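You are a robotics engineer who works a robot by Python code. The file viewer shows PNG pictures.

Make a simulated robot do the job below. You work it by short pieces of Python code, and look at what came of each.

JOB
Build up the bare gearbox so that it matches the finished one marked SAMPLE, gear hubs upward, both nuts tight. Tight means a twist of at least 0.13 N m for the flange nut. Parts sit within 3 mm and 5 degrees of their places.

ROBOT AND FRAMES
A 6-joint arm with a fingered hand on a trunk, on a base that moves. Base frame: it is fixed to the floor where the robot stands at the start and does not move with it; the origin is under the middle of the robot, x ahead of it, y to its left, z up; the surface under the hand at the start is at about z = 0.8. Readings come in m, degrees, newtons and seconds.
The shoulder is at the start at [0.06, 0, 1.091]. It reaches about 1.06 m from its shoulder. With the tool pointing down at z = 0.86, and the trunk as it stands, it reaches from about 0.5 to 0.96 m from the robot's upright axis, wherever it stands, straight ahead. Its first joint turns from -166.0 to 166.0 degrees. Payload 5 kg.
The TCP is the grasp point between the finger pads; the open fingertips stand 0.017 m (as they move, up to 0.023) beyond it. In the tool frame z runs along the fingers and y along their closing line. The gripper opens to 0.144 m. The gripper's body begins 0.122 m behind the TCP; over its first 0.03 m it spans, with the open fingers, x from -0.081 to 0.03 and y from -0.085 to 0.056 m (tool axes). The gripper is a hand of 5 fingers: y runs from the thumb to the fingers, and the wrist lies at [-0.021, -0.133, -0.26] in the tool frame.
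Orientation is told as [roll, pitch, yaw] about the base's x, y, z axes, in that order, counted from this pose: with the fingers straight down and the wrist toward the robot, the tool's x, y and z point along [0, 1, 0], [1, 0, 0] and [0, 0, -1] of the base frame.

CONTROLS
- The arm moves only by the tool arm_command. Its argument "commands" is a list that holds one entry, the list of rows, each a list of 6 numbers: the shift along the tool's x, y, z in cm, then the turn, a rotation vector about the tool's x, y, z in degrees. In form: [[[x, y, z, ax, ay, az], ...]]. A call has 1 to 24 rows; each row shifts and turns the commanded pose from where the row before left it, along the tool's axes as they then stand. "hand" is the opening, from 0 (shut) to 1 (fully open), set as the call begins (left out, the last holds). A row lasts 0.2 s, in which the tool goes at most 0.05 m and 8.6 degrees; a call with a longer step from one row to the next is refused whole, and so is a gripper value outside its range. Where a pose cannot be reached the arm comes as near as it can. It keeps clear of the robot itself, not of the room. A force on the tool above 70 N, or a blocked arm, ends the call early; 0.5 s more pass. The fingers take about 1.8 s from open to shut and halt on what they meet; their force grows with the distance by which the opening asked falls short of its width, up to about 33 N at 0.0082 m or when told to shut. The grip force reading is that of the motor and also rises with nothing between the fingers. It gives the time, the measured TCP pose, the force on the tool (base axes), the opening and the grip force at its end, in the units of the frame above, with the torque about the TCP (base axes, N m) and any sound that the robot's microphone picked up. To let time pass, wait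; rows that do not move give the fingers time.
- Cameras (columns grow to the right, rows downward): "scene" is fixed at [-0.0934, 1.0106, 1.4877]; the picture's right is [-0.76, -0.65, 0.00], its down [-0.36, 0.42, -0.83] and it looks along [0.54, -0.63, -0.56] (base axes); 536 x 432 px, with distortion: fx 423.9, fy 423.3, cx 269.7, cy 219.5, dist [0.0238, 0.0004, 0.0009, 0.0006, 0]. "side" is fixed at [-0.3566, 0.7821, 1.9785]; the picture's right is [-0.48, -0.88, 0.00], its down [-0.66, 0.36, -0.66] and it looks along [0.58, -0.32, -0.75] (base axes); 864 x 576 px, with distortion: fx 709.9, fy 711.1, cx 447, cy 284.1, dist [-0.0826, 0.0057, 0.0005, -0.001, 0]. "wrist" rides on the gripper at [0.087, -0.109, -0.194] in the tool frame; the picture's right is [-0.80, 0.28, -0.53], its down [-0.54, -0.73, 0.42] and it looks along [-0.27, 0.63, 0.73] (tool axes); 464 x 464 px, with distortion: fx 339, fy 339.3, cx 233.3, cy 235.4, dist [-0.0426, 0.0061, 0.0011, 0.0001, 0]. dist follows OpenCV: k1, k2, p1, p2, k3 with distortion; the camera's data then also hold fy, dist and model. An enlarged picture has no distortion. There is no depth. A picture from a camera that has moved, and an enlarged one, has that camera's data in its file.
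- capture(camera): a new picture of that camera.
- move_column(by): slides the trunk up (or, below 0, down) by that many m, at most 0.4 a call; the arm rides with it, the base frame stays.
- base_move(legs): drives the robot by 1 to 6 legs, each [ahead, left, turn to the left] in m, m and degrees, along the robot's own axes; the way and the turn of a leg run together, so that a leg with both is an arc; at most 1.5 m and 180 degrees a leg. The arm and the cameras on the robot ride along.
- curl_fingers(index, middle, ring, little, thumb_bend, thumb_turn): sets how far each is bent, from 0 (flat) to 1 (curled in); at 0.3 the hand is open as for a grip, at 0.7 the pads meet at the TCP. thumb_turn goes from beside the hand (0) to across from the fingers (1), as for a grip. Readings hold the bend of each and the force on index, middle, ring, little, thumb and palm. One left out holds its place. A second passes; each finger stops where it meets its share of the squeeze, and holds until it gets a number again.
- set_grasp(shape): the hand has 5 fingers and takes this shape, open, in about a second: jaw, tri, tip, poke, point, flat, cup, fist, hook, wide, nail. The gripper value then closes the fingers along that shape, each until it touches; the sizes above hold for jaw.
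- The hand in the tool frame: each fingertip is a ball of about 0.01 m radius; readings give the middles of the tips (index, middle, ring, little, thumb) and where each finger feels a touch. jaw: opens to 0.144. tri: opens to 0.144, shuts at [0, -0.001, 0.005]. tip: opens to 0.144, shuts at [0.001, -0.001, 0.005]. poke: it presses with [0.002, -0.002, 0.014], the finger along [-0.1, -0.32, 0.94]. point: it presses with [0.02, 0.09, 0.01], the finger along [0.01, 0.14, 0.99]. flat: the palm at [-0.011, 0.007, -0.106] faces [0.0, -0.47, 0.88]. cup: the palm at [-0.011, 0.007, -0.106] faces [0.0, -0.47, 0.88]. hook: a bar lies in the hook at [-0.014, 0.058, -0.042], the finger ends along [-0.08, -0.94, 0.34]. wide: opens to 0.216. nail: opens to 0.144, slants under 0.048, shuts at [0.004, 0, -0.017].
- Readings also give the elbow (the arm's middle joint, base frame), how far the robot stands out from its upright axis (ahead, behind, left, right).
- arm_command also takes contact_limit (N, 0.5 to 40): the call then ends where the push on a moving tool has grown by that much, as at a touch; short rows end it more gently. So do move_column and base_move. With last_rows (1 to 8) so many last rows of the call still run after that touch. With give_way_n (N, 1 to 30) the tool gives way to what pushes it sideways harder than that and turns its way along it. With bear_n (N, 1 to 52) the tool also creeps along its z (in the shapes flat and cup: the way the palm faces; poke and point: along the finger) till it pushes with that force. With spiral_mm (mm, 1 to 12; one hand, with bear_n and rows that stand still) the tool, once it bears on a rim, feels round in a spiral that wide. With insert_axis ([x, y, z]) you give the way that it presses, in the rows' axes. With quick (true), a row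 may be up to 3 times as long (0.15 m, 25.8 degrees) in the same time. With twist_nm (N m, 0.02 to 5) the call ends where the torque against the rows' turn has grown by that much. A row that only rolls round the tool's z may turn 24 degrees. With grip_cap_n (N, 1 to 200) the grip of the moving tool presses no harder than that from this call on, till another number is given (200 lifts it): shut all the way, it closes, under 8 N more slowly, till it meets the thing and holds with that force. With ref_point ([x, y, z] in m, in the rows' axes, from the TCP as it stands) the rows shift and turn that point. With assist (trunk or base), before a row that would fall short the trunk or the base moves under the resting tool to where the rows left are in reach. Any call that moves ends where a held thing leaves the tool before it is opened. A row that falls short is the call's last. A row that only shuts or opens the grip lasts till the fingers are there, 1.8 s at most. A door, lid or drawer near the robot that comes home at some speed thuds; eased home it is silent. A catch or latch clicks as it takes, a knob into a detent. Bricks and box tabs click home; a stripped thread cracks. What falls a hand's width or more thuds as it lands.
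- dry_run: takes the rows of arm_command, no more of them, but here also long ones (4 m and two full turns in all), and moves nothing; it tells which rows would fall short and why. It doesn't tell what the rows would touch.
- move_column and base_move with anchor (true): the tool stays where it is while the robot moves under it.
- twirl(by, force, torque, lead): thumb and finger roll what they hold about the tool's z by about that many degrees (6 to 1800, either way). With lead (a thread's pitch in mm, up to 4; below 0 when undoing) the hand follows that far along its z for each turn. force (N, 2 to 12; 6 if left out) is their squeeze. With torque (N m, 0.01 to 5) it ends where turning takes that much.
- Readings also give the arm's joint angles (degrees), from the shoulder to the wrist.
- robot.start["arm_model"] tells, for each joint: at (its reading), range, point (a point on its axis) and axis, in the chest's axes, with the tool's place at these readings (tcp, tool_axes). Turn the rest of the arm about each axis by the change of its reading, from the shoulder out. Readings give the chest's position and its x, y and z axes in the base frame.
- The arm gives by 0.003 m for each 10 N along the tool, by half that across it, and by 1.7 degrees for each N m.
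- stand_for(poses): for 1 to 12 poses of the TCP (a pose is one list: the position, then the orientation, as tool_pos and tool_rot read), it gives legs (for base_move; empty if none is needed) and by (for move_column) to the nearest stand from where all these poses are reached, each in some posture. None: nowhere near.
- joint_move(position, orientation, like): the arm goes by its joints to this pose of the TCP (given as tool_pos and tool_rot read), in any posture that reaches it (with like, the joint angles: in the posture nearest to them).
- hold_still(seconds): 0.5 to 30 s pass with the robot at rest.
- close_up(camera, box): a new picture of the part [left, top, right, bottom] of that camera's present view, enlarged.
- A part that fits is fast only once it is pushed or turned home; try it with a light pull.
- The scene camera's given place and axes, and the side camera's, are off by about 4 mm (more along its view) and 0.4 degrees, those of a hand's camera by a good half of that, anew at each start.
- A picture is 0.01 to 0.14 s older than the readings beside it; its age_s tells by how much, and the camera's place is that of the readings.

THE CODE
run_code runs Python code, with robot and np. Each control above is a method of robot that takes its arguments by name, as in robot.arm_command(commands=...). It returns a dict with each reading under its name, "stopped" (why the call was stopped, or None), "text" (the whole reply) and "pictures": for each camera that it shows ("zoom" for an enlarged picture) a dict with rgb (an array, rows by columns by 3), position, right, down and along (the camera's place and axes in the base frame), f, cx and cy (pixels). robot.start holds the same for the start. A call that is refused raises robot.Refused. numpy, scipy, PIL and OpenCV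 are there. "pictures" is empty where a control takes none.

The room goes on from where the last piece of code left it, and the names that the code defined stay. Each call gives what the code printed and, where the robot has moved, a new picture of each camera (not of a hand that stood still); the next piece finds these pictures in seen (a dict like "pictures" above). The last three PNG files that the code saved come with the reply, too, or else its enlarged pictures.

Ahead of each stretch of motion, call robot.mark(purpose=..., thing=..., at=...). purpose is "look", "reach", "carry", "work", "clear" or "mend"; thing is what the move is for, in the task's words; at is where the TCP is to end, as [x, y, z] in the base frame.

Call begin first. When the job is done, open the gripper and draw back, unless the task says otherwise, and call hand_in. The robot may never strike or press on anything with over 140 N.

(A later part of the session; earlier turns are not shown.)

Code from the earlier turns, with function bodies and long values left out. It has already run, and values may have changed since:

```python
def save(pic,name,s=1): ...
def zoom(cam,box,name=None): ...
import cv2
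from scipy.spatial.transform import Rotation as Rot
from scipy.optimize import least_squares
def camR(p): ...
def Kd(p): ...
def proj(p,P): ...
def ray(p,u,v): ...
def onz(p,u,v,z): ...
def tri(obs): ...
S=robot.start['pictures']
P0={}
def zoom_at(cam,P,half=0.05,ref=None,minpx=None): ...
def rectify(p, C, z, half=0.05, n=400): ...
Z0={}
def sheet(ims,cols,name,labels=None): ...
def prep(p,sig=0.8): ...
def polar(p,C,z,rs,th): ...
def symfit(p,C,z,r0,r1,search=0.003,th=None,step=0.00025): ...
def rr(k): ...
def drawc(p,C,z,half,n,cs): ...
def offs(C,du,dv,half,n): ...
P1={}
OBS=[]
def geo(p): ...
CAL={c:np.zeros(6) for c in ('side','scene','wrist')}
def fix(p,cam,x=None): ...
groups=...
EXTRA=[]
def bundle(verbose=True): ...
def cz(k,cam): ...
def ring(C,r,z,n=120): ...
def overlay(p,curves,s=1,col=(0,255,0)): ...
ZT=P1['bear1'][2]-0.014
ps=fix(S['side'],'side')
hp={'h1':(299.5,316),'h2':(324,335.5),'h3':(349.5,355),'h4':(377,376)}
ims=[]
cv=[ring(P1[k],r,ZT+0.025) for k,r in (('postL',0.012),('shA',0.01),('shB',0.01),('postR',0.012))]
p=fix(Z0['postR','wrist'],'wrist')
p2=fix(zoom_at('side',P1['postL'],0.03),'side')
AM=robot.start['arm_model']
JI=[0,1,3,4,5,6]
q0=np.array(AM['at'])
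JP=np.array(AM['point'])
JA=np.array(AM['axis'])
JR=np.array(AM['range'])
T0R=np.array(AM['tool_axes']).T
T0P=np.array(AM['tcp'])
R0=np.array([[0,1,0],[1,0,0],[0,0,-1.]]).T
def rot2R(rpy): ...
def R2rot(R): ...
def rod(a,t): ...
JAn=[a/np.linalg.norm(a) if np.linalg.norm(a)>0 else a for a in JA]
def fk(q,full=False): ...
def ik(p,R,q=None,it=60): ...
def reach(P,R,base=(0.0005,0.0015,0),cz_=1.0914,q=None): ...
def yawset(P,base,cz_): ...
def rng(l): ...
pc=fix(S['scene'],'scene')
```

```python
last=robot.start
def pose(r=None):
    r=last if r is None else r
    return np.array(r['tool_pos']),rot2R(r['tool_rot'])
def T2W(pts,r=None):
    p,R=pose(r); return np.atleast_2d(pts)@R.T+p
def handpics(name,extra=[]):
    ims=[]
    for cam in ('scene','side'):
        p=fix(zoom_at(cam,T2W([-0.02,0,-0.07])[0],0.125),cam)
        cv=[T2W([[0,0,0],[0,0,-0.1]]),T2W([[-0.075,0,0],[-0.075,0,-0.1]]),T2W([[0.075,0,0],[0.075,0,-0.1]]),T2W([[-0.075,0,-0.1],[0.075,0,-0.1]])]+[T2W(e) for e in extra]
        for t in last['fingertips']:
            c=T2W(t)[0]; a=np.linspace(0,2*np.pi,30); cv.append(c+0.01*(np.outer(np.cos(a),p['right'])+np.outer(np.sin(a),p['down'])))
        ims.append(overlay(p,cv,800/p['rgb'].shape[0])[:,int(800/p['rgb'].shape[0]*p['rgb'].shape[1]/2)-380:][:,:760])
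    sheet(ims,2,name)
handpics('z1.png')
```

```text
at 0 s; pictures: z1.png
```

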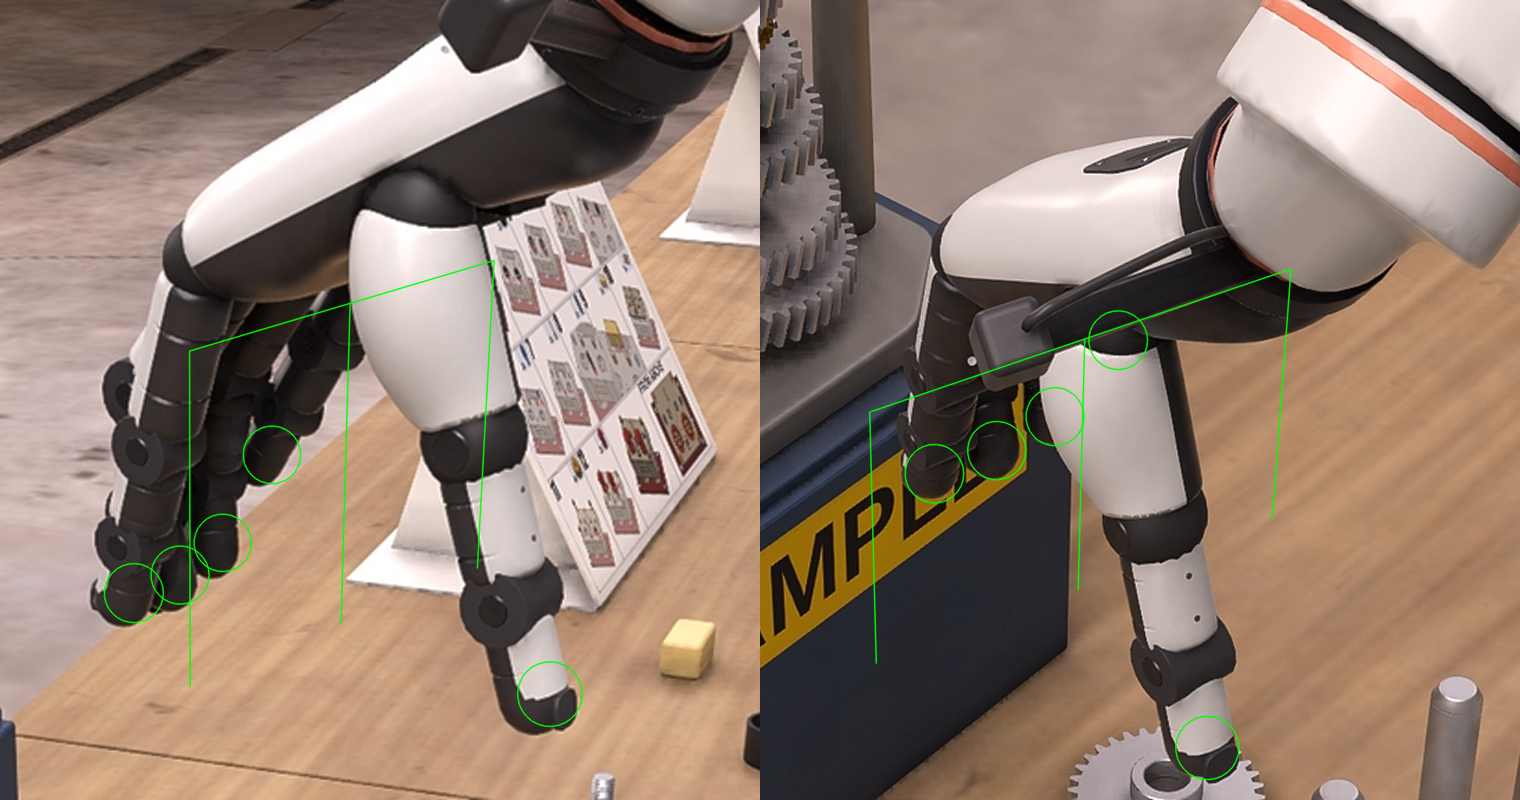

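```python
robot.mark(purpose='reach',thing='bearing',at=[0.337,0.169,0.82])
last=robot.set_grasp(shape='tri')
print(last['text'])
handpics('z1.png')
```

```text
clock: 0.9
tool_pos: [0.4654, 0.292, 1.175]
tool_rot: [-0.1, 0.0, 0.1]
ft_force: [0.5, 0.6, -1.2]
moment: [0.02, 0.0, 0.0]
gripper_width: 0.1437
gripper_force: 0.1
shape: tri
bend: [0.3, 0.3, 0.94, 0.92, 0.31, 0.97]
finger forces: [0.0, 0.1, 0.1, 0.0, 0.1, 0.0]
fingertips: [[0.0129, 0.0807, 0.0047], [-0.013, 0.0819, 0.0063], [-0.037, -0.0101, -0.076], [-0.052, -0.0131, -0.079], [0.0006, -0.0828, 0.0033]]
joint angles: [-44.8, -11.0, 0.0, 107.9, -48.8, 69.0, 36.0]
elbow: [0.0391, -0.019, 1.4447]
trunk travel left (down, up): [-0.5, 0.09]
robot x, y, heading: [0.0034, 0.0016, 0.0]
stands out: [0.573, 0.319, 0.398, 0.319]
chest position: [0.0005, 0.0015, 1.0914]
chest axes: [[1.0, 0.0, -0.0003], [0.0, 1.0, -0.001], [0.0003, 0.001, 1.0]]
at 1 s; pictures: scene, wrist, side, z1.png
```

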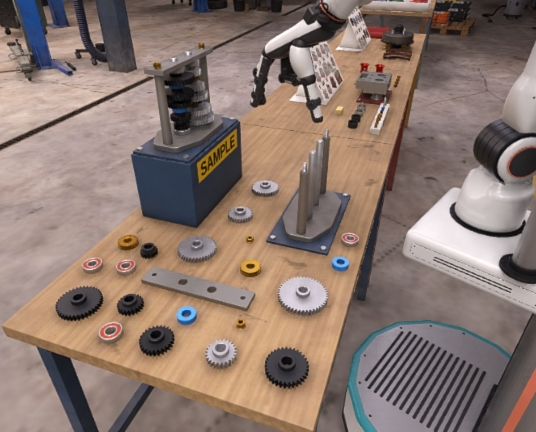

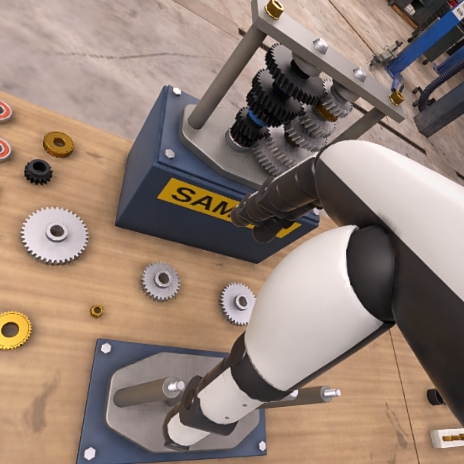

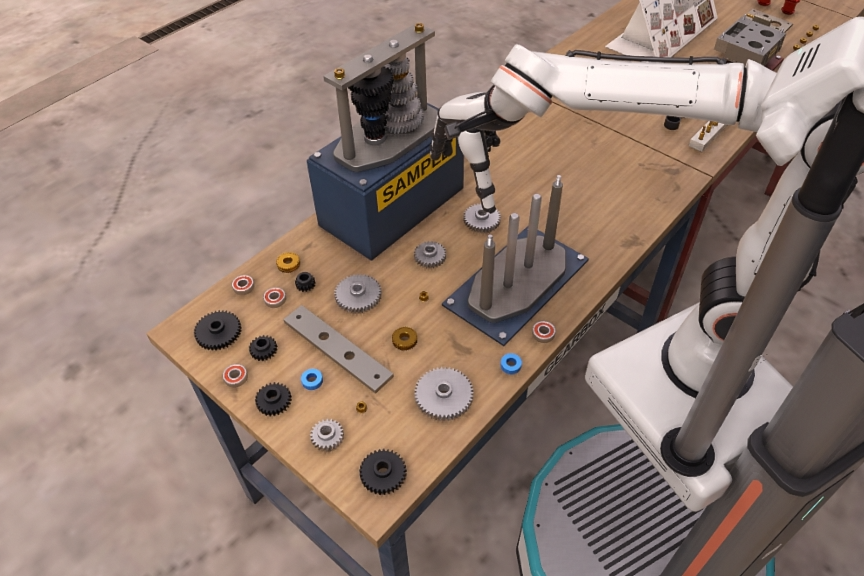

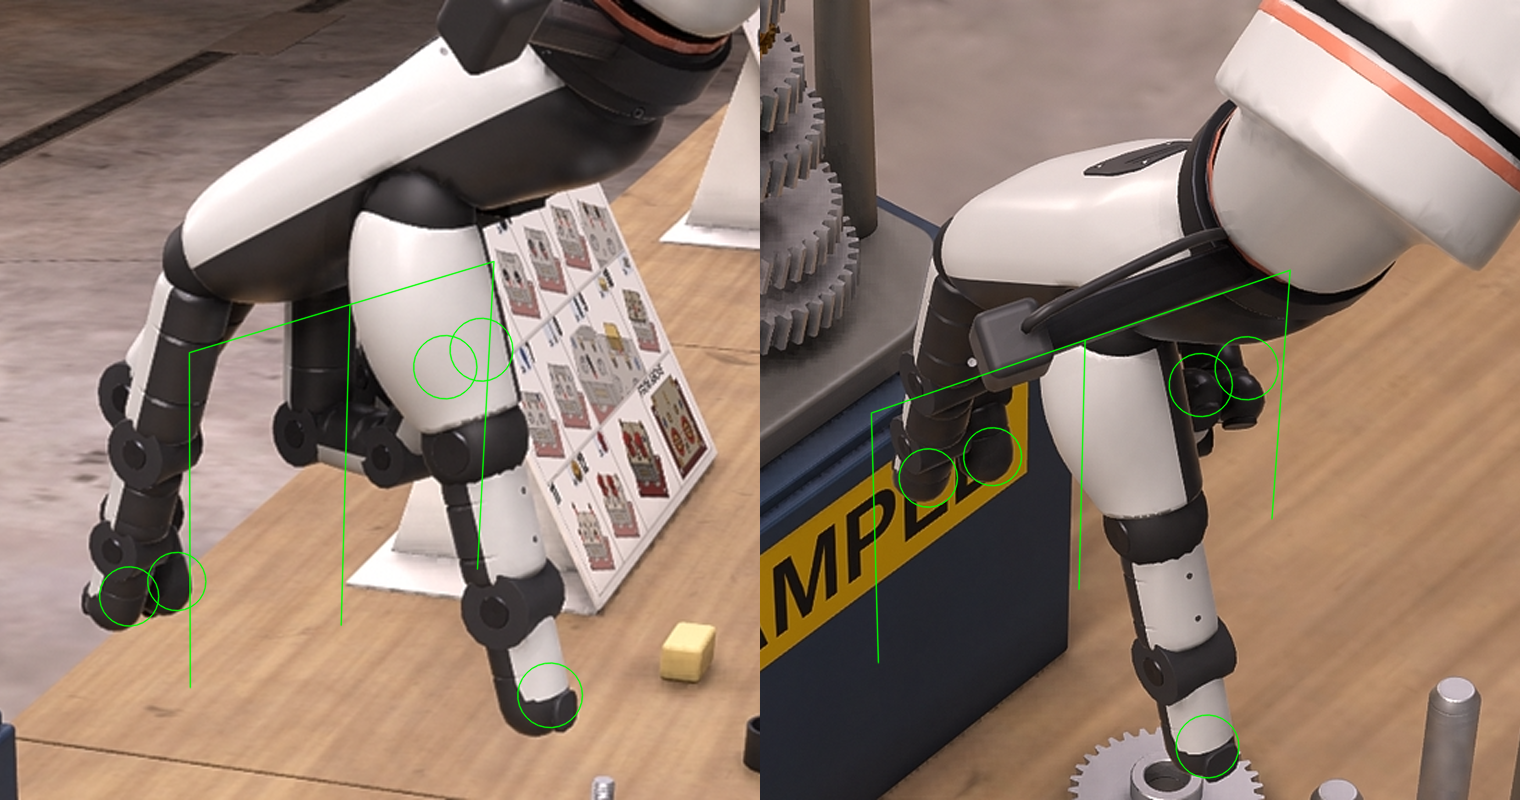

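```python
bundle(False)
G=(P1['shA']+P1['shB'])/2; Gs=(P1['sA']+P1['sB'])/2
d=P1['postL']-P1['postR']; print('row dir',np.degrees(np.arctan2(d[1],d[0])))
d=P1['sNL']-P1['sNR']; print('sample row dir',np.degrees(np.arctan2(d[1],d[0])), 'dz',Gs[2]-G[2])
ims=[]
for C,z in ((G,ZT+0.025),(Gs,ZT+0.025+Gs[2]-G[2])):
    for cam in ('side','wrist'):
        p=fix(zoom_at(cam,[C[0],C[1],z],0.17),cam)
        ims.append(rectify(p,C,z,0.18,560))
sheet(ims,2,'z1.png')
p=fix(zoom_at('scene',[Gs[0],Gs[1],1.03],0.06),'scene')
zb=ZT+0.025+Gs[2]-G[2]
lv=np.cumsum([0,14,25,25,14,25,25,14,25,14])/1000
RK=[23.5,22,28.2,21,34.5,42,21,48.3,23.5]; RS=[23.5,57,50.8,26,44.5,37,26,30.8,23.5]
p=fix(zoom_at('scene',[Gs[0],Gs[1],1.12],0.11),'scene')
cv=[]
for c,RRs in ((P1['sA'],RK),(P1['sB'],RS)):
    for z,R in zip(lv,RRs):
        t=np.radians(np.linspace(90,200,30)); cv.append(np.stack([c[0]+R/1000*np.cos(t),c[1]+R/1000*np.sin(t),np.full(30,zb+z)],1))
save(overlay(p,cv,2.3),'z2.png')
```

```text
rms 0.27 []
row dir 110.61260849142819
sample row dir 110.77583248767309 dz 0.2008734458483863
at 1 s; pictures: z1.png, z2.png
```

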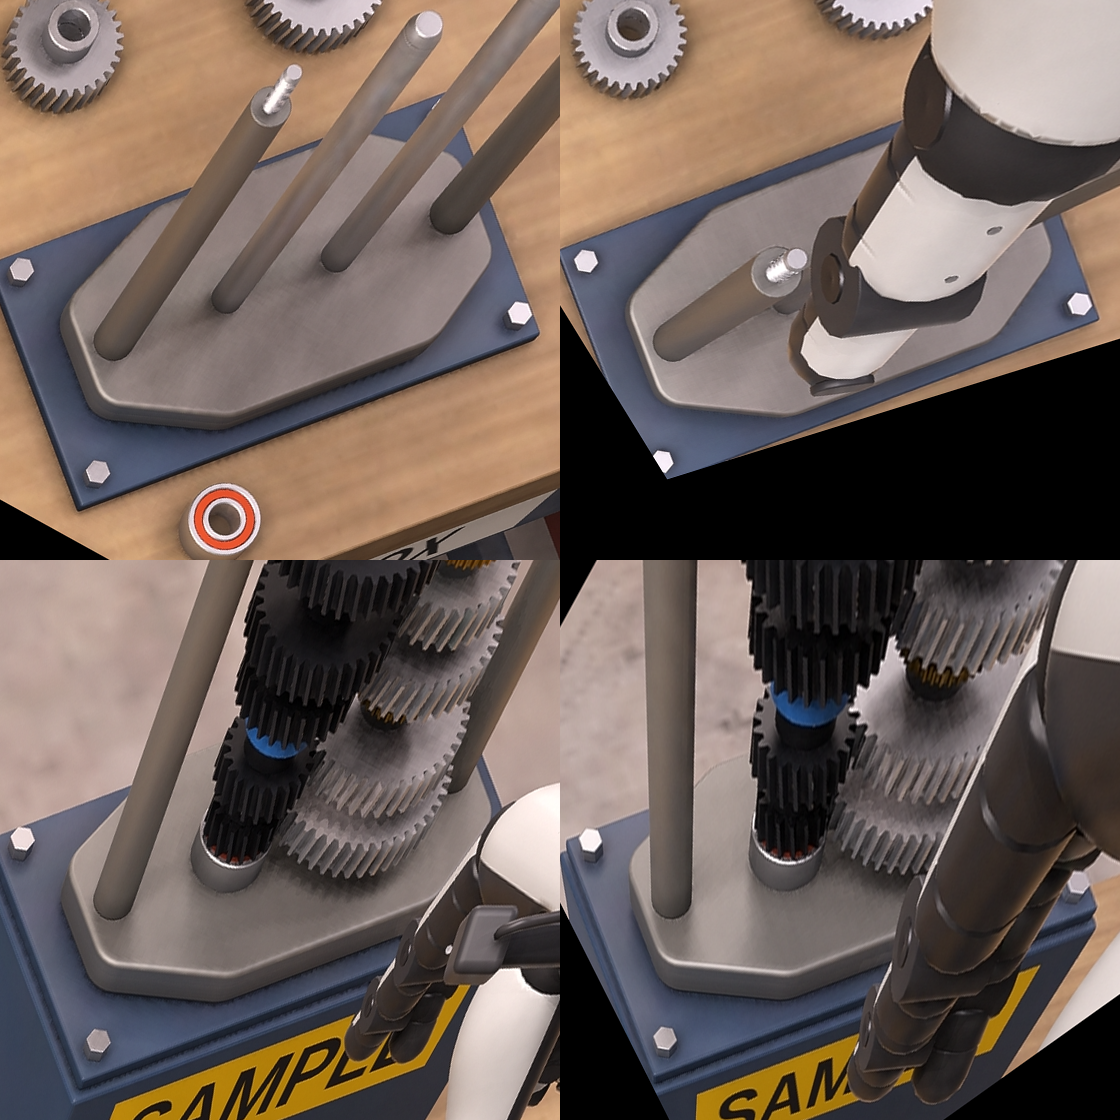

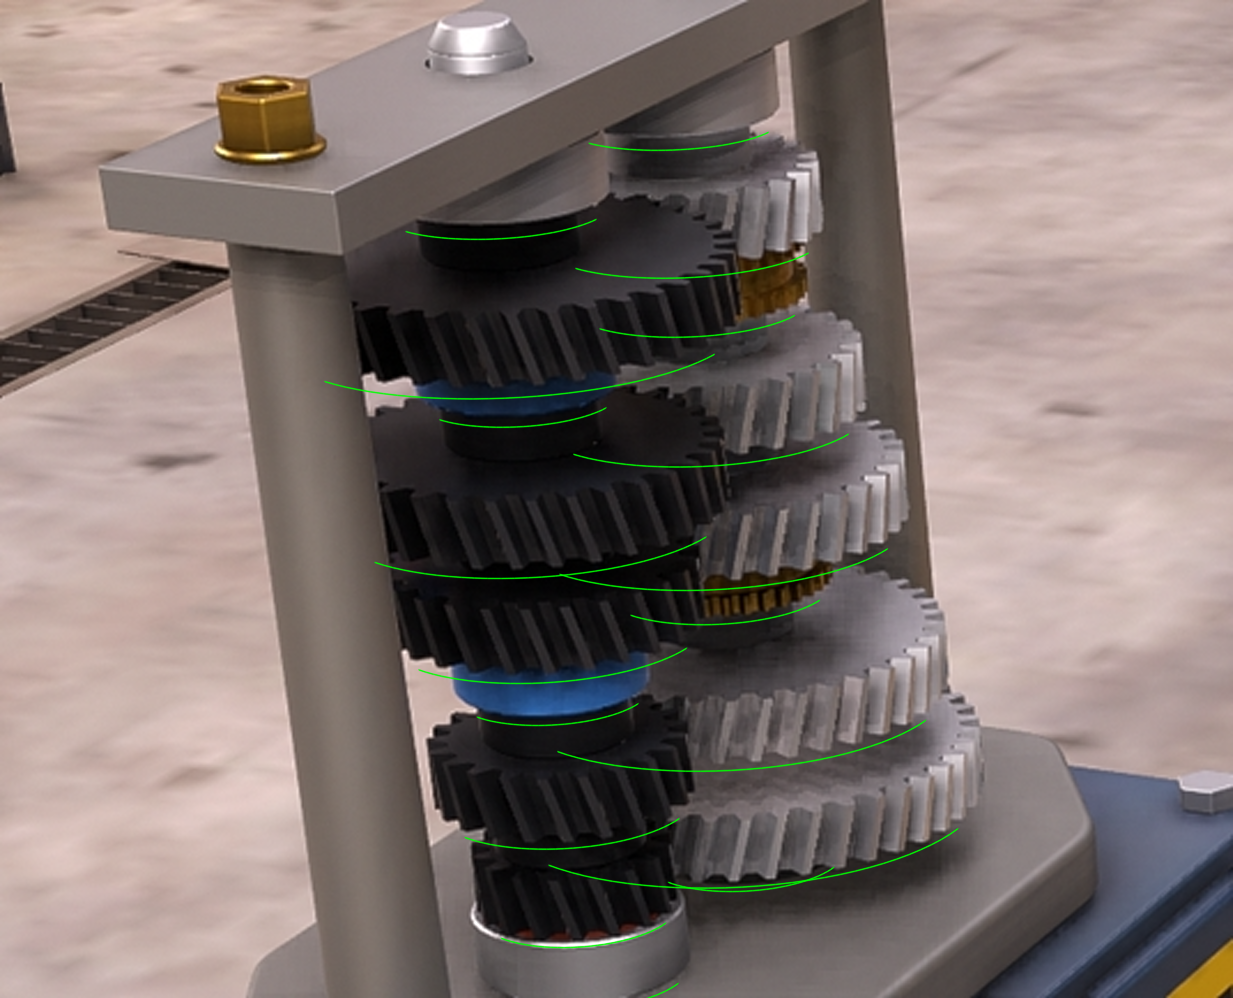

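```python
TA=np.radians(20.6); ua=np.array([np.cos(TA),np.sin(TA),0]); ub=np.array([-np.sin(TA),np.cos(TA),0])
def ab(P): P=np.array(P); return np.array([P@ua,P@ub]).round(4)
RAD=dict(bear=0.0235,blue=0.021,brass=0.026,K1=0.022,K2=0.0282,K3=0.0345,K4=0.042,K5=0.0483,S1=0.057,S2=0.0508,S3=0.0445,S4=0.037,S5=0.0308,nut=0.011)
def kind(k): return k if k in RAD else k[:-1]
ontable={k for k in P0 if not k.startswith(('post','sh'))}
stack={'shA':[],'shB':[]}
def hgt(k): return 0.025 if k[0] in 'KS' else 0.014
def handsph(w):
    h=w/2+0.01; L=[]
    for x in (0.013,-0.013):
        L+=[(x,h,0.008,0.0105),(x,0.78*h+0.017,-0.012,0.013),(x,0.5*h+0.035,-0.04,0.015),(x,0.25*h+0.04,-0.07,0.013),(x,0.045,-0.105,0.018)]
    L+=[(0,-h,0.007,0.011),(0.003,-0.75*h-0.015,-0.02,0.015),(0.008,-0.45*h-0.025,-0.06,0.017),(0.013,-0.2*h-0.028,-0.095,0.024)]
    L+=[(-0.04,0.033,-0.055,0.015),(-0.06,0.025,-0.065,0.015),(-0.038,0.003,-0.055,0.015),(-0.055,0,-0.062,0.015),(-0.037,-0.01,-0.076,0.011),(-0.052,-0.013,-0.079,0.011),(-0.04,0.04,-0.1,0.018),(-0.064,0.03,-0.105,0.018)]
    for x in (0.01,-0.025,-0.058):
        L+=[(x,0.01,-0.128,0.022),(x,-0.03,-0.15,0.024),(x,-0.065,-0.17,0.026)]
    L+=[(-0.021,-0.09,-0.2,0.05),(0.087,-0.109,-0.2,0.026),(0.05,-0.11,-0.21,0.025),(-0.021,-0.133,-0.26,0.06)]
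    return np.array(L)
def dcyl(X,c,r,z0,z1):
    dr=np.hypot(X[:,0]-c[0],X[:,1]-c[1])-r; dz=np.maximum(z0-X[:,2],X[:,2]-z1)
    return np.where((dr>0)&(dz>0),np.hypot(dr,dz),np.maximum(dr,dz))
def dbox(X,lo,hi):
    Y=np.stack([X@ua,X@ub,X[:,2]],1); d=np.maximum(np.array(lo)-Y,Y-np.array(hi))
    return np.linalg.norm(np.maximum(d,0),axis=1)+np.minimum(d.max(1),0)
plate_on_table=True
def obst(X,skip=()):
    D={}
    for k in ('postL','postR'): D[k]=np.minimum(dcyl(X,P1[k],0.012,ZT,P1[k][2]-0.023),dcyl(X,P1[k],0.005,ZT,P1[k][2]))
    for k in ('shA','shB'):
        D[k]=dcyl(X,P1[k],0.01,ZT,P1[k][2]); z=ZT+0.026
        for s in stack[k]:
            D['on_'+s]=np.minimum(dcyl(X,P1[k],RAD[kind(s)],z,z+0.014),dcyl(X,P1[k],0.016,z,z+hgt(s))); z+=hgt(s)
    g=ab((P1['shA']+P1['shB'])/2); s=ab((P1['sA']+P1['sB'])/2)
    D['gbase']=np.minimum(dbox(X,[g[0]-0.086,g[1]-0.162,0],[g[0]+0.086,g[1]+0.162,ZT+0.014]),dbox(X,[g[0]-0.072,g[1]-0.135,0],[g[0]+0.072,g[1]+0.135,ZT+0.026]))
    D['sample']=np.minimum(dbox(X,[s[0]-0.092,s[1]-0.168,0],[s[0]+0.092,s[1]+0.168,ZT+0.225]),dbox(X,[s[0]-0.058,s[1]-0.138,0],[s[0]+0.058,s[1]+0.138,ZT+0.437]))
    for k in ontable: D[k]=np.minimum(dcyl(X,P1[k],RAD[kind(k)],0,ZT+0.014),dcyl(X,P1[k],0.016 if k[0] in 'KS' else 0.01,0,ZT+hgt(k)))
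    if plate_on_table:
        c=ab((P1['h1']+P1['h4'])/2); D['plate']=dbox(X,[c[0]-0.136,c[1]-0.026,0],[c[0]+0.136,c[1]+0.026,ZT+0.012])
    return {k:v for k,v in D.items() if k not in skip}
def basenow():
    b=last['robot x, y, heading']; c=last['chest position']; return (c[0],c[1],b[2]),c[2]
def check(path,w,skip=(),held=None,q=None,base=None,quiet=False):
    base,czz=basenow() if base is None else base
    q=np.array(last['joint angles'],float) if q is None else q; best={}; worst=0; qs=[]
    Rb=rod(np.array([0,0,1.]),np.radians(base[2])); H=handsph(w)
    if held: H=np.vstack([H]+[[(held-0.007)*np.cos(t),(held-0.007)*np.sin(t),0.014,0.008] for t in np.linspace(0,2*np.pi,16,endpoint=False)])
    for i,(p,R) in enumerate(path):
        q,e,s=reach(p,R,base,czz,q); worst=max(worst,e); qs.append(q)
        pts=fk(q,True)[2]@Rb.T+[base[0],base[1],czz]
        A=np.vstack([np.linspace(pts[2],pts[3],4),np.linspace(pts[3],pts[4],6),np.linspace(pts[4],pts[5],3)])
        X=np.vstack([H[:,:3]@R.T+p,A]); r=np.concatenate([H[:,3],np.full(len(A),0.06)])
        for k,d in obst(X,skip).items():
            d=d-r; j=d.argmin()
            if k not in best or d[j]<best[k][0]: best[k]=(round(float(d[j]),4),i,int(j))
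    qs=np.array(qs); near=sorted(best.items(),key=lambda t:t[1][0])[:4]
    if not quiet: print('rows',len(path),'ik err %.4f'%worst,'max dq',np.abs(np.diff(qs,axis=0)).max(0).round(0) if len(qs)>1 else '','q end',q.round(0),'\n  nearest',near)
    return worst,near,q
from scipy.spatial.transform import Slerp
def mkpath(wps,start=None,v=0.042,wv=7.5,rnd=0.06,v0=0.012,v1=0.008,acc=0.014):
    # wps: (position, yaw or rpy); corners are rounded, speed eases in and out
    p0,Rs=pose() if start is None else start
    r0=R2rot(Rs); K=[np.concatenate([p0,r0])]
    for p,y in wps:
        y=np.array([0,0,y],float) if np.isscalar(y) else np.array(y,float)
        K.append(np.concatenate([p,y]))
    K=np.array(K); K[0,5]+=360*round((K[1,5]-K[0,5])/360)
    sc=np.array([1,1,1]+[v/wv]*3)
    ln=lambda d: max(np.linalg.norm(d[:3]),np.linalg.norm(d[3:])*v/wv)
    pts=[K[0]]
    for i in range(1,len(K)-1):
        a,b=K[i-1]-K[i],K[i+1]-K[i]; ri=rnd[i-1] if hasattr(rnd,'__len__') else rnd
        A=K[i]+a*min(0.5,ri/max(ln(a),1e-9)); B=K[i]+b*min(0.5,ri/max(ln(b),1e-9))
        pts+=list(np.linspace(pts[-1],A,60)[1:])+[(1-t)**2*A+2*t*(1-t)*K[i]+t*t*B for t in np.linspace(0,1,40)[1:]]
    pts+=list(np.linspace(pts[-1],K[-1],60)[1:]); pts=np.array(pts)
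    s=np.concatenate([[0],np.cumsum([ln(d) for d in np.diff(pts,axis=0)])]); Ls=s[-1]
    for n in range(1,200):
        st=np.minimum(v,np.minimum(v0+acc*np.arange(n),v1+acc*np.arange(n)[::-1]))
        if st.sum()>=Ls: break
    ss=np.cumsum(st)*Ls/st.sum()
    X=np.stack([np.interp(ss,s,pts[:,j]) for j in range(6)],1)
    return [(x[:3],rot2R(x[3:])) for x in X]
def torows(path,start=None):
    p,R=pose() if start is None else start; rows=[]
    for p2,R2 in path:
        rows.append([float(x) for x in np.concatenate([R.T@(p2-p)*100,np.degrees(Rot.from_matrix(R.T@R2).as_rotvec())])]); p,R=p2,R2
    return rows
def show(r=None,full=False):
    r=last if r is None else r
    print('t',r['clock'],'pos',r['tool_pos'],'rot',r['tool_rot'],'F',r['ft_force'],'M',r['moment'],'w',r['gripper_width'],'grip',r['gripper_force'],'stopped',r['stopped'])
    if full: print('  tips',[r['fingertips'][i] for i in (0,1,4)],'ff',r['finger forces'],'bend',r['bend'])
    for l in r['text'].split('\n'):
        if ':' not in l or l.split(':')[0] not in KNOWN: print('  >>',l)
KNOWN={l.split(':')[0] for l in robot.start['text'].split('\n')}
def go(path,**kw):
    global last
    for i in range(0,len(path),24):
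        last=robot.arm_command(commands=[torows(path[i:i+24])],**kw)
        if last['stopped']: break
    show(full='hand' in kw); print('  miss mm',((np.array(last['tool_pos'])-path[-1][0])*1000).round(1))
    return last
for y in (90,100,110):
    B=P1['bear4']
    path=mkpath([([0.36,0.20,1.10],y*0.75),([B[0],B[1],0.97],y),([B[0],B[1],0.817],y)])
    check(path,0.075,skip=('bear4',))
for y in (-50,-60):
    path=mkpath([([0.36,0.20,1.10],y*0.75),([B[0],B[1],0.97],y),([B[0],B[1],0.817],y)])
    check(path,0.075,skip=('bear4',))
```

```text
rows 19 ik err 0.0000 max dq [ 4.  6.  0.  4. 10.  6. 16.] q end [  -7.    9.    0.  146.   54.   47. -154.] 
  nearest [('gbase', (0.0022, 18, 5)), ('blue2', (0.0246, 18, 1)), ('postL', (0.0344, 18, 21)), ('shA', (0.0444, 15, 28))]
rows 20 ik err 0.0000 max dq [ 4.  6.  0.  4. 10.  6. 16.] q end [  -7.   12.    0.  143.   44.   52. -156.] 
  nearest [('gbase', (0.0096, 19, 5)), ('blue2', (0.0245, 19, 1)), ('postL', (0.0318, 19, 21)), ('shA', (0.0421, 17, 29))]
rows 21 ik err 0.0000 max dq [ 4.  6.  0.  3. 10.  6. 16.] q end [  -8.   14.    0.  139.   36.   57. -159.] 
  nearest [('gbase', (0.0176, 20, 5)), ('blue2', (0.0264, 20, 6)), ('postL', (0.0337, 20, 21)), ('shA', (0.0369, 20, 29))]
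rows 15 ik err 0.0000 max dq [2. 6. 0. 4. 4. 7. 8.] q end [-56.  10.   0. 145. -65.  57. 132.] 
  nearest [('gbase', (0.003, 14, 0)), ('blue2', (0.0343, 14, 11)), ('shA', (0.0572, 7, 1)), ('postL', (0.075, 5, 0))]
rows 16 ik err 0.0000 max dq [2. 6. 0. 4. 4. 7. 8.] q end [-55.  13.   0. 141. -60.  62. 133.] 
  nearest [('gbase', (0.0105, 15, 0)), ('blue2', (0.0304, 15, 10)), ('shA', (0.0633, 7, 0)), ('postL', (0.0681, 15, 32))]
at 1 s; pictures: none, as the robot has not moved
```

```python
B=P1['bear4']
path=mkpath([([0.355,0.19,1.09],85),([B[0],B[1],0.97],105),([B[0],B[1],0.865],105)])
check(path,0.075,skip=('bear4',))
d=robot.dry_run(commands=[torows(path)]); print(d['text'])
robot.mark(purpose='reach',thing='bearing',at=[float(B[0]),float(B[1]),0.865])
go(path,hand=0.5)
print(last['text'])
```

```text
rows 20 ik err 0.0000 max dq [ 4.  5.  0.  3. 10.  5. 16.] q end [  -8.    5.    0.  140.   33.   61. -151.] 
  nearest [('postL', (0.0322, 19, 21)), ('shA', (0.0391, 19, 29)), ('gbase', (0.0414, 19, 5)), ('blue2', (0.0514, 19, 0))]
every row is in reach
fingertips at the last pose, as now bent (base frame): [[0.303, 0.244, 0.859], [0.328, 0.252, 0.858], [0.375, 0.168, 0.94], [0.39, 0.17, 0.943], [0.357, 0.089, 0.861]]
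t 5.9 pos [0.3359, 0.1699, 0.8632] rot [-0.1, 0.1, 104.8] F [-0.3, -0.7, 0.6] M [-0.01, 0.0, 0.01] w 0.0717 grip 0.1 stopped None
  tips [[0.0119, 0.0461, 0.0058], [-0.0119, 0.0463, 0.006], [0.0, -0.0483, 0.0035]] ff [0.0, 0.0, 0.1, 0.0, 0.0, 0.0] bend [0.5, 0.5, 0.95, 0.96, 0.5, 1.0]
  >> joints allow a turn about the tool's z of: [10.0, -40.0]
  miss mm [-1.2  1.1 -1.8]
clock: 5.9
tool_pos: [0.3359, 0.1699, 0.8632]
tool_rot: [-0.1, 0.1, 104.8]
ft_force: [-0.3, -0.7, 0.6]
moment: [-0.01, 0.0, 0.01]
gripper_width: 0.0717
gripper_force: 0.1
shape: tri
bend: [0.5, 0.5, 0.95, 0.96, 0.5, 1.0]
finger forces: [0.0, 0.0, 0.1, 0.0, 0.0, 0.0]
fingertips: [[0.0119, 0.0461, 0.0058], [-0.0119, 0.0463, 0.006], [-0.034, -0.0099, -0.0797], [-0.0511, -0.0113, -0.0883], [0.0, -0.0483, 0.0035]]
joint angles: [-7.9, 4.7, 0.0, 140.7, 33.1, 60.7, -150.8]
elbow: [0.1289, 0.008, 1.44]
joints allow a turn about the tool's z of: [10.0, -40.0]
trunk travel left (down, up): [-0.5, 0.09]
robot x, y, heading: [0.0034, 0.0016, 0.0]
stands out: [0.459, 0.319, 0.319, 0.319]
chest position: [0.0006, 0.0011, 1.0914]
chest axes: [[1.0, 0.0, -0.0004], [0.0, 1.0, -0.0007], [0.0004, 0.0007, 1.0]]
at 6 s; pictures: scene, wrist, side
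```

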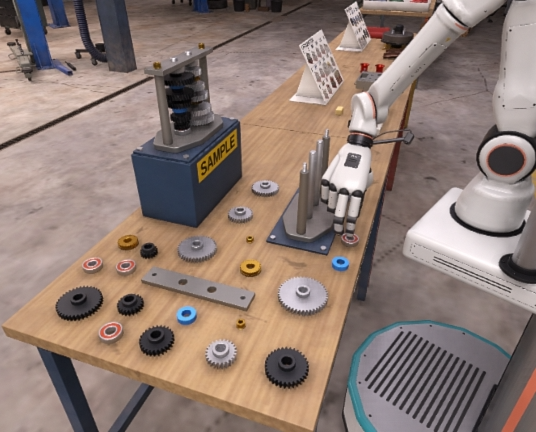

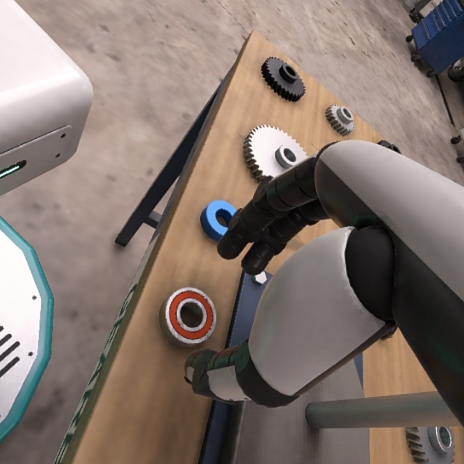

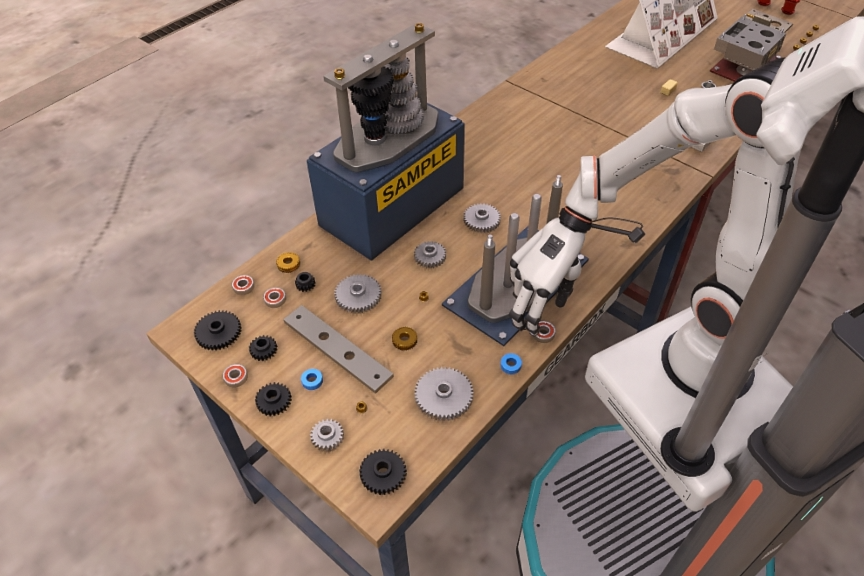

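```python
VIEWS={}
def viewid(p): return tuple(np.round(np.concatenate([p['position'],p['along']]),4))
def bundle(verbose=True,showk=None):
    names=sorted({o[0] for o in OBS}); idx={k:i for i,k in enumerate(names)}; cams=['side','scene','wrist']
    vids=sorted({viewid(o[2]) for o in OBS if o[1]=='wrist'}); vi={v:i for i,v in enumerate(vids)}; nv=len(vids); o0=18+6*nv
    Pp=np.array([o[2]['position'] for o in OBS]); Rr=np.array([camR(o[2]) for o in OBS])
    nrm=[]; 
    for k,cam,p,uv,sg in OBS:
        K,d=Kd(p); nrm.append(cv2.undistortPoints(np.array([[uv]],float),K,d)[0,0])
    nrm=np.array(nrm); ci=np.array([cams.index(o[1]) for o in OBS]); ki=np.array([idx[o[0]] for o in OBS]); sg=np.array([o[4] for o in OBS])
    wi=np.array([vi[viewid(o[2])] if o[1]=='wrist' else nv for o in OBS])
    def res(x):
        X=x[o0:].reshape(-1,3); C=x[:18].reshape(3,6)[ci]; V=np.vstack([x[18:o0].reshape(-1,6),np.zeros(6)])
        Vv=V[wi]; C=C.copy(); C[:,3:]+=Vv[:,3:]; C[:,:3]+=Vv[:,:3]+np.cross(Vv[:,3:],[0,0.049,0.234])
        Q=np.einsum('nij,nj->ni',Rr,X[ki]-Pp)-C[:,:3]; Q=Rot.from_rotvec(C[:,3:]).apply(Q)
        out=list(((Q[:,:2]-nrm*Q[:,2:])/sg[:,None]).ravel())
        for i,(a,b) in enumerate([(0.004,0.007),(0.004,0.007),(0.002,0.004)]):
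            out+=list(x[6*i:6*i+3]/np.array([a,a,a*1.7]))+list(x[6*i+3:6*i+6]/b)
        out+=list((V[:-1]/np.array([0.0003]*3+[0.0008]*3)).ravel())
        for g in groups:
            g=[k for k in g if k in idx]
            for k in g[1:]: out.append((X[idx[k],2]-X[idx[g[0]],2])/0.0001)
        for f in EXTRA: out+=list(np.atleast_1d(f({k:X[i] for k,i in idx.items()})))
        return np.array(out)
    x0=np.concatenate([CAL[c] for c in cams]+[VIEWS.get(v,np.zeros(6)) for v in vids]+[P1[k] for k in names])
    r=least_squares(res,x0,loss='soft_l1',f_scale=2,x_scale=0.001)
    for i,c in enumerate(cams): CAL[c]=r.x[6*i:6*i+6]
    for v in vids: VIEWS[v]=r.x[18+6*vi[v]:24+6*vi[v]]
    sd=np.sqrt(np.diag(np.linalg.inv(r.jac.T@r.jac)))
    for k in names: P1[k]=r.x[o0:].reshape(-1,3)[idx[k]]
    global ZT; ZT=P1['bear1'][2]-0.014
    if verbose:
        for i,c in enumerate(cams): print(c,(CAL[c][:3]*1000).round(1),np.degrees(CAL[c][3:]).round(2),'sd',(sd[6*i:6*i+3]*1000).round(1))
    for k in (showk or []): print(k,P1[k].round(4),(sd[o0+3*idx[k]:o0+3+3*idx[k]]*1000).round(1))
    e=r.fun[:2*len(OBS)].reshape(-1,2); print('ZT %.4f'%ZT,'rms',np.sqrt((e**2).mean()).round(2),[(OBS[i][0],OBS[i][1],e[i].round(1)) for i in range(len(OBS)) if np.abs(e[i]).max()>2.5])
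groups.append(['K1','K2','K3','K4','K5','S1','S2','S3','S4','S5'])
EXTRA.append(lambda X:[(X['blue1'][2]-X['bear1'][2])/0.0002])
def wlook(ks,search=0.004,name='z1.png',rads={}):
    global PEND
    ref=fix(robot.capture(camera='wrist')['pictures']['wrist'],'wrist'); PEND={}; ims=[]
    for k in ks:
        raw=zoom_at('wrist',P1[k],0.035,ref=ref); prep(raw); p=fix(raw,'wrist')
        c,s,pk=symfit(p,P1[k],P1[k][2],*rads.get(k,rr(k)),search=search,step=0.0002)
        d=np.linalg.norm(c-p['position'])
        PEND[k]=(k,'wrist',geo(raw),proj(p,c)[0],0.0001+0.0002*d)
        print(k,'off mm',((c-P1[k])[:2]*1000).round(1),[float(x) for x in pk])
        big=rr(k)[1]>0.01
        ims.append(drawc(p,c,c[2],0.028 if big else 0.014,260,[(c,0.0104 if big else (0.007 if k.startswith('sh') else 0.004)),(c,0.0003)]))
    sheet(ims,min(5,len(ims)),name,list(ks))
def accept(*ks):
    for k in (ks or PEND): OBS.append(PEND[k])
wlook(['bear4','blue2','S1','K4','S5','S3'],search=0.007)
```

```text
bear4 off mm [-6.4  8.5] [10.5, 14.1, 14.7, 19.3, 19.9, 23.7]
blue2 off mm [-5.7 -2.1] [9.9, 21.7]
S1 off mm [-6.9  7.4] [12.3, 13.5]
K4 off mm [-5.6 -2.5] [16.5]
S5 off mm [-7.6 -2.1] [16.5]
S3 off mm [   6.1 -367.6] [15.7, 16.9]
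at 6 s; pictures: z1.png
```

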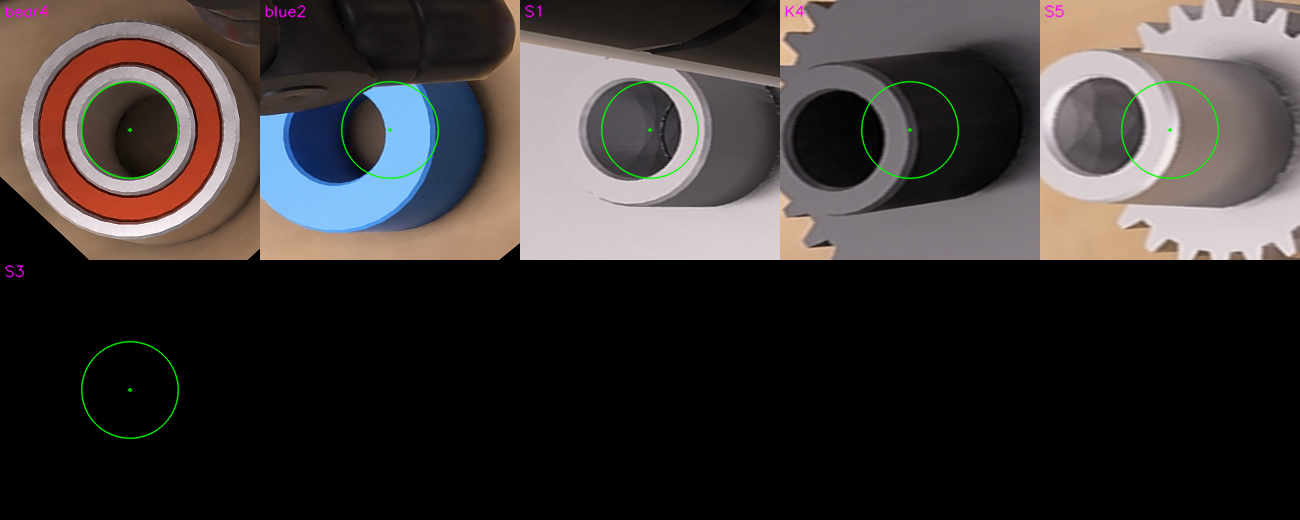

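```python
accept('bear4'); bundle(showk=['bear4'])
wlook(['blue2','S1','K4','S5','S4'],search=0.004)
```

```text
side [-1.4 -0.6  4.1] [ 0.12 -0.18 -0.14] sd [2.3 2.  4.9]
scene [ 0.4 -0.  -3.1] [ 0.11 -0.19  0.12] sd [2.2 2.2 4. ]
wrist [-0.1  3.3 -5.7] [ 0.04 -0.07  0.08] sd [1.3 1.2 2.2]
bear4 [0.3313 0.1707 0.8143] [0.6 0.6 2.7]
ZT 0.8003 rms 0.29 []
blue2 off mm [-0.2  0.1] [10.3, 11.3, 19.9, 20.9]
S1 off mm [-0.3  1.1] [9.7, 10.9, 15.7]
K4 off mm [-0.5  1.4] [10.9, 15.9]
S5 off mm [-0.7 -0. ] [10.1, 16.5]
S4 off mm [0.2 0.4] [9.5, 10.9, 15.7]
at 6 s; pictures: z1.png
```

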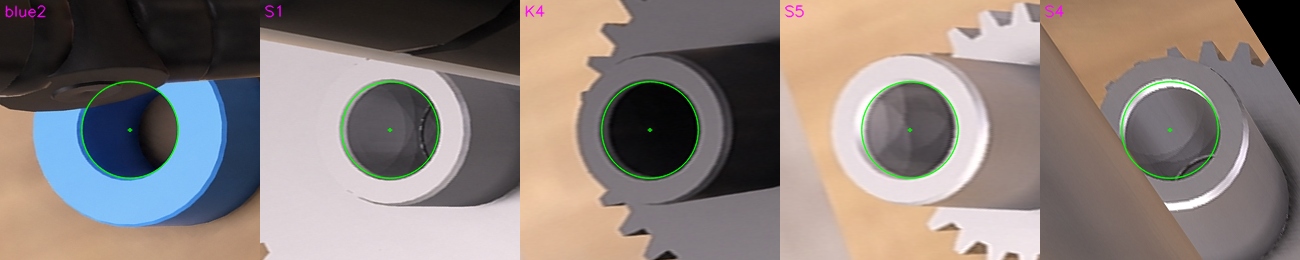

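```python
accept(); bundle(showk=['bear4','shA','shB','S1'])
B=P1['bear4']
path=mkpath([([B[0],B[1],ZT+0.035],105),([B[0],B[1],ZT+0.024],105)],rnd=0.01)
path+=[(np.array([B[0],B[1],z]),rot2R([0,0,105])) for z in np.arange(ZT+0.022,ZT+0.0115,-0.0015)]
check(path,0.072,skip=('bear4',))
robot.mark(purpose='reach',thing='bearing',at=[float(B[0]),float(B[1]),float(ZT+0.016)])
go(path,contact_limit=2.5); show(full=True)
```

```text
side [-1.5 -0.6  5.7] [ 0.09 -0.21 -0.13] sd [2.2 1.8 2.8]
scene [ 0.9 -0.5 -1.6] [ 0.08 -0.19  0.12] sd [2.1 2.  2.2]
wrist [ 0.   3.4 -5.9] [ 0.03 -0.13  0.1 ] sd [1.2 1.1 1.8]
bear4 [0.3315 0.1703 0.8154] [0.4 0.5 2.4]
shA [0.4649 0.1754 1.0298] [0.4 0.4 2.4]
shB [0.491  0.1054 1.0297] [0.5 0.5 2.4]
S1 [0.3018 0.423  0.8265] [0.7 0.7 2.4]
ZT 0.8014 rms 0.31 []
rows 11 ik err 0.0000 max dq [0. 3. 0. 0. 3. 3. 3.] q end [  -8.   13.    0.  141.   41.   54. -158.] 
  nearest [('gbase', (0.0114, 10, 6)), ('blue2', (0.0222, 10, 1)), ('postL', (0.0293, 0, 21)), ('shA', (0.0359, 0, 29))]
t 9.4 pos [0.3326, 0.1714, 0.8175] rot [0.3, -0.2, 104.8] F [-0.1, -0.4, 1.8] M [-0.06, 0.01, -0.05] w 0.0721 grip 0.2 stopped stopped in row 11: the force on the tool changed by as much as was asked; the commanded pose now lies on the row's line, as far along as the tool got
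  >> touch: [-, [-0.0192, 0.0451, 0.0174], -, -, [0.0068, -0.0535, 0.0173]]
  >> joints allow a turn about the tool's z of: [10.0, -40.0]
  >> stopped in row 11: the force on the tool changed by as much as was asked; the commanded pose now lies on the row's line, as far along as the tool got
  miss mm [1.1 1.1 4.6]
t 9.4 pos [0.3326, 0.1714, 0.8175] rot [0.3, -0.2, 104.8] F [-0.1, -0.4, 1.8] M [-0.06, 0.01, -0.05] w 0.0721 grip 0.2 stopped stopped in row 11: the force on the tool changed by as much as was asked; the commanded pose now lies on the row's line, as far along as the tool got
  tips [[0.0119, 0.0461, 0.0058], [-0.0119, 0.0463, 0.006], [0.0, -0.0483, 0.0035]] ff [0.0, 0.4, 0.1, 0.0, 1.9, 0.0] bend [0.5, 0.5, 0.95, 0.96, 0.5, 1.0]
  >> touch: [-, [-0.0192, 0.0451, 0.0174], -, -, [0.0068, -0.0535, 0.0173]]
  >> joints allow a turn about the tool's z of: [10.0, -40.0]
  >> stopped in row 11: the force on the tool changed by as much as was asked; the commanded pose now lies on the row's line, as far along as the tool got
at 9 s; pictures: scene, wrist, side
```

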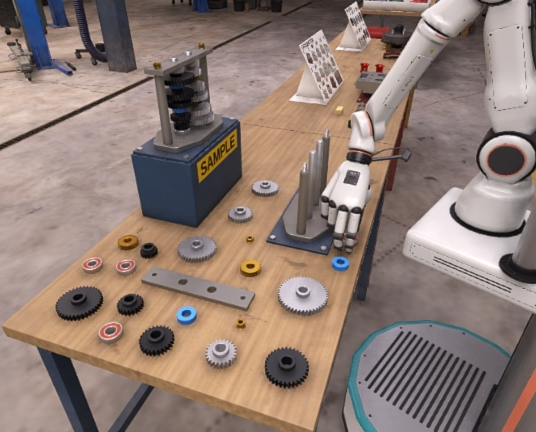

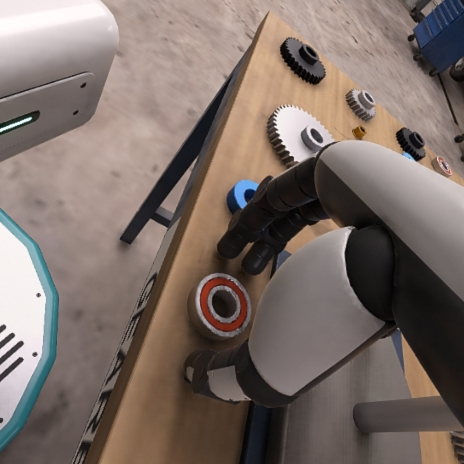

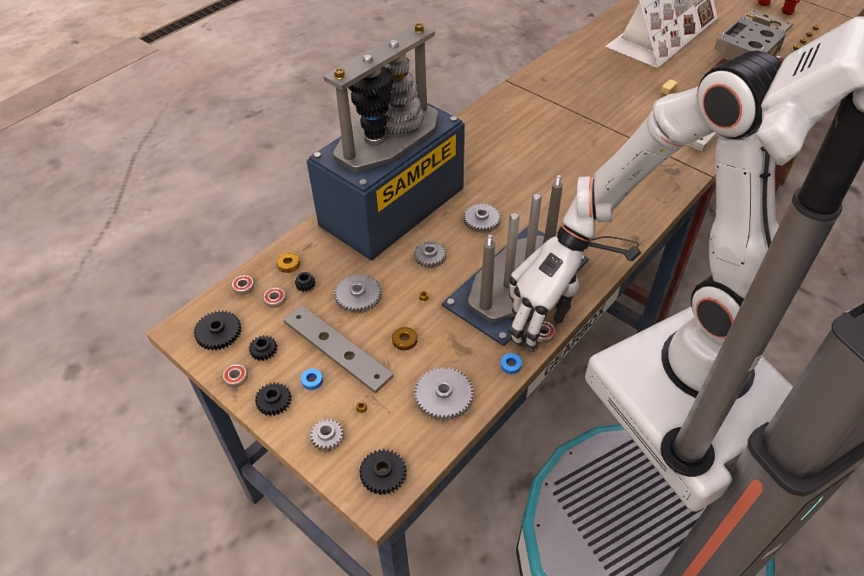

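```python
EXTRA.append(lambda X:[(X['bear1'][2]-0.014-0.8001)/0.0003])
wlook(['bear4','K4','S5','K3','nut1'],search=0.002)
accept('bear4','K4','S5'); bundle(showk=['bear4','shA','shB'])
def W2T(P,r=None):
    p,R=pose(r); return (np.array(P)-p)@R
print('bearing in tool',W2T(P1['bear4']).round(4))
robot.mark(purpose='reach',thing='bearing',at=list(last['tool_pos']))
last=robot.arm_command(commands=[[[0,0,-0.04,0,0,0],[0,0,0,0,0,0],[0,0,0,0,0,0],[0,0,0,0,0,0]]],hand=0.2,grip_cap_n=18); show(full=True)
```

```text
bear4 off mm [-1.2 -2.3] [10.3, 13.9, 14.3, 18.9, 19.5, 23.1]
K4 off mm [-0.9 -3.9] [12.9]
S5 off mm [-1.9 -7.9] [9.9, 16.5]
K3 off mm [-3.2 -4.2] [12.7, 13.1]
nut1 off mm [-0.8  0.5] []
side [-1.6  0.5  3.7] [ 0.07 -0.22 -0.12] sd [2.2 1.2 2.4]
scene [ 1.1  0.5 -2.8] [ 0.06 -0.19  0.12] sd [2.1 0.7 2. ]
wrist [-0.2  3.7 -6. ] [ 0.04 -0.16  0.11] sd [0.5 0.7 0.8]
bear4 [0.3314 0.1696 0.8141] [0.4 0.5 0.3]
shA [0.4649 0.1748 1.029 ] [0.4 0.5 0.5]
shB [0.491  0.1047 1.029 ] [0.5 0.5 0.5]
ZT 0.8001 rms 0.38 []
bearing in tool [ 0.0017 -0.0015  0.0034]
t 10.7 pos [0.332, 0.1698, 0.8171] rot [0.3, -0.3, 104.9] F [0.1, 0.2, -0.3] M [0.03, -0.03, -0.03] w 0.04 grip 17.8 stopped None
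  tips [[0.0137, 0.0287, 0.0051], [-0.0114, 0.0292, 0.0054], [-0.0006, -0.031, 0.004]] ff [7.2, 7.4, 0.0, 0.1, 14.7, 0.0] bend [0.6, 0.6, 0.97, 0.98, 0.58, 1.0]
  >> mean force: [-0.14, 0.2, 0.25]
  >> touch: [[0.0104, 0.0215, 0.0054], [-0.0104, 0.0216, 0.0046], -, -, [0.0002, -0.0226, 0.0035]]
  >> joints allow a turn about the tool's z of: [10.0, -40.0]
at 11 s; pictures: scene, wrist, side, z1.png
```

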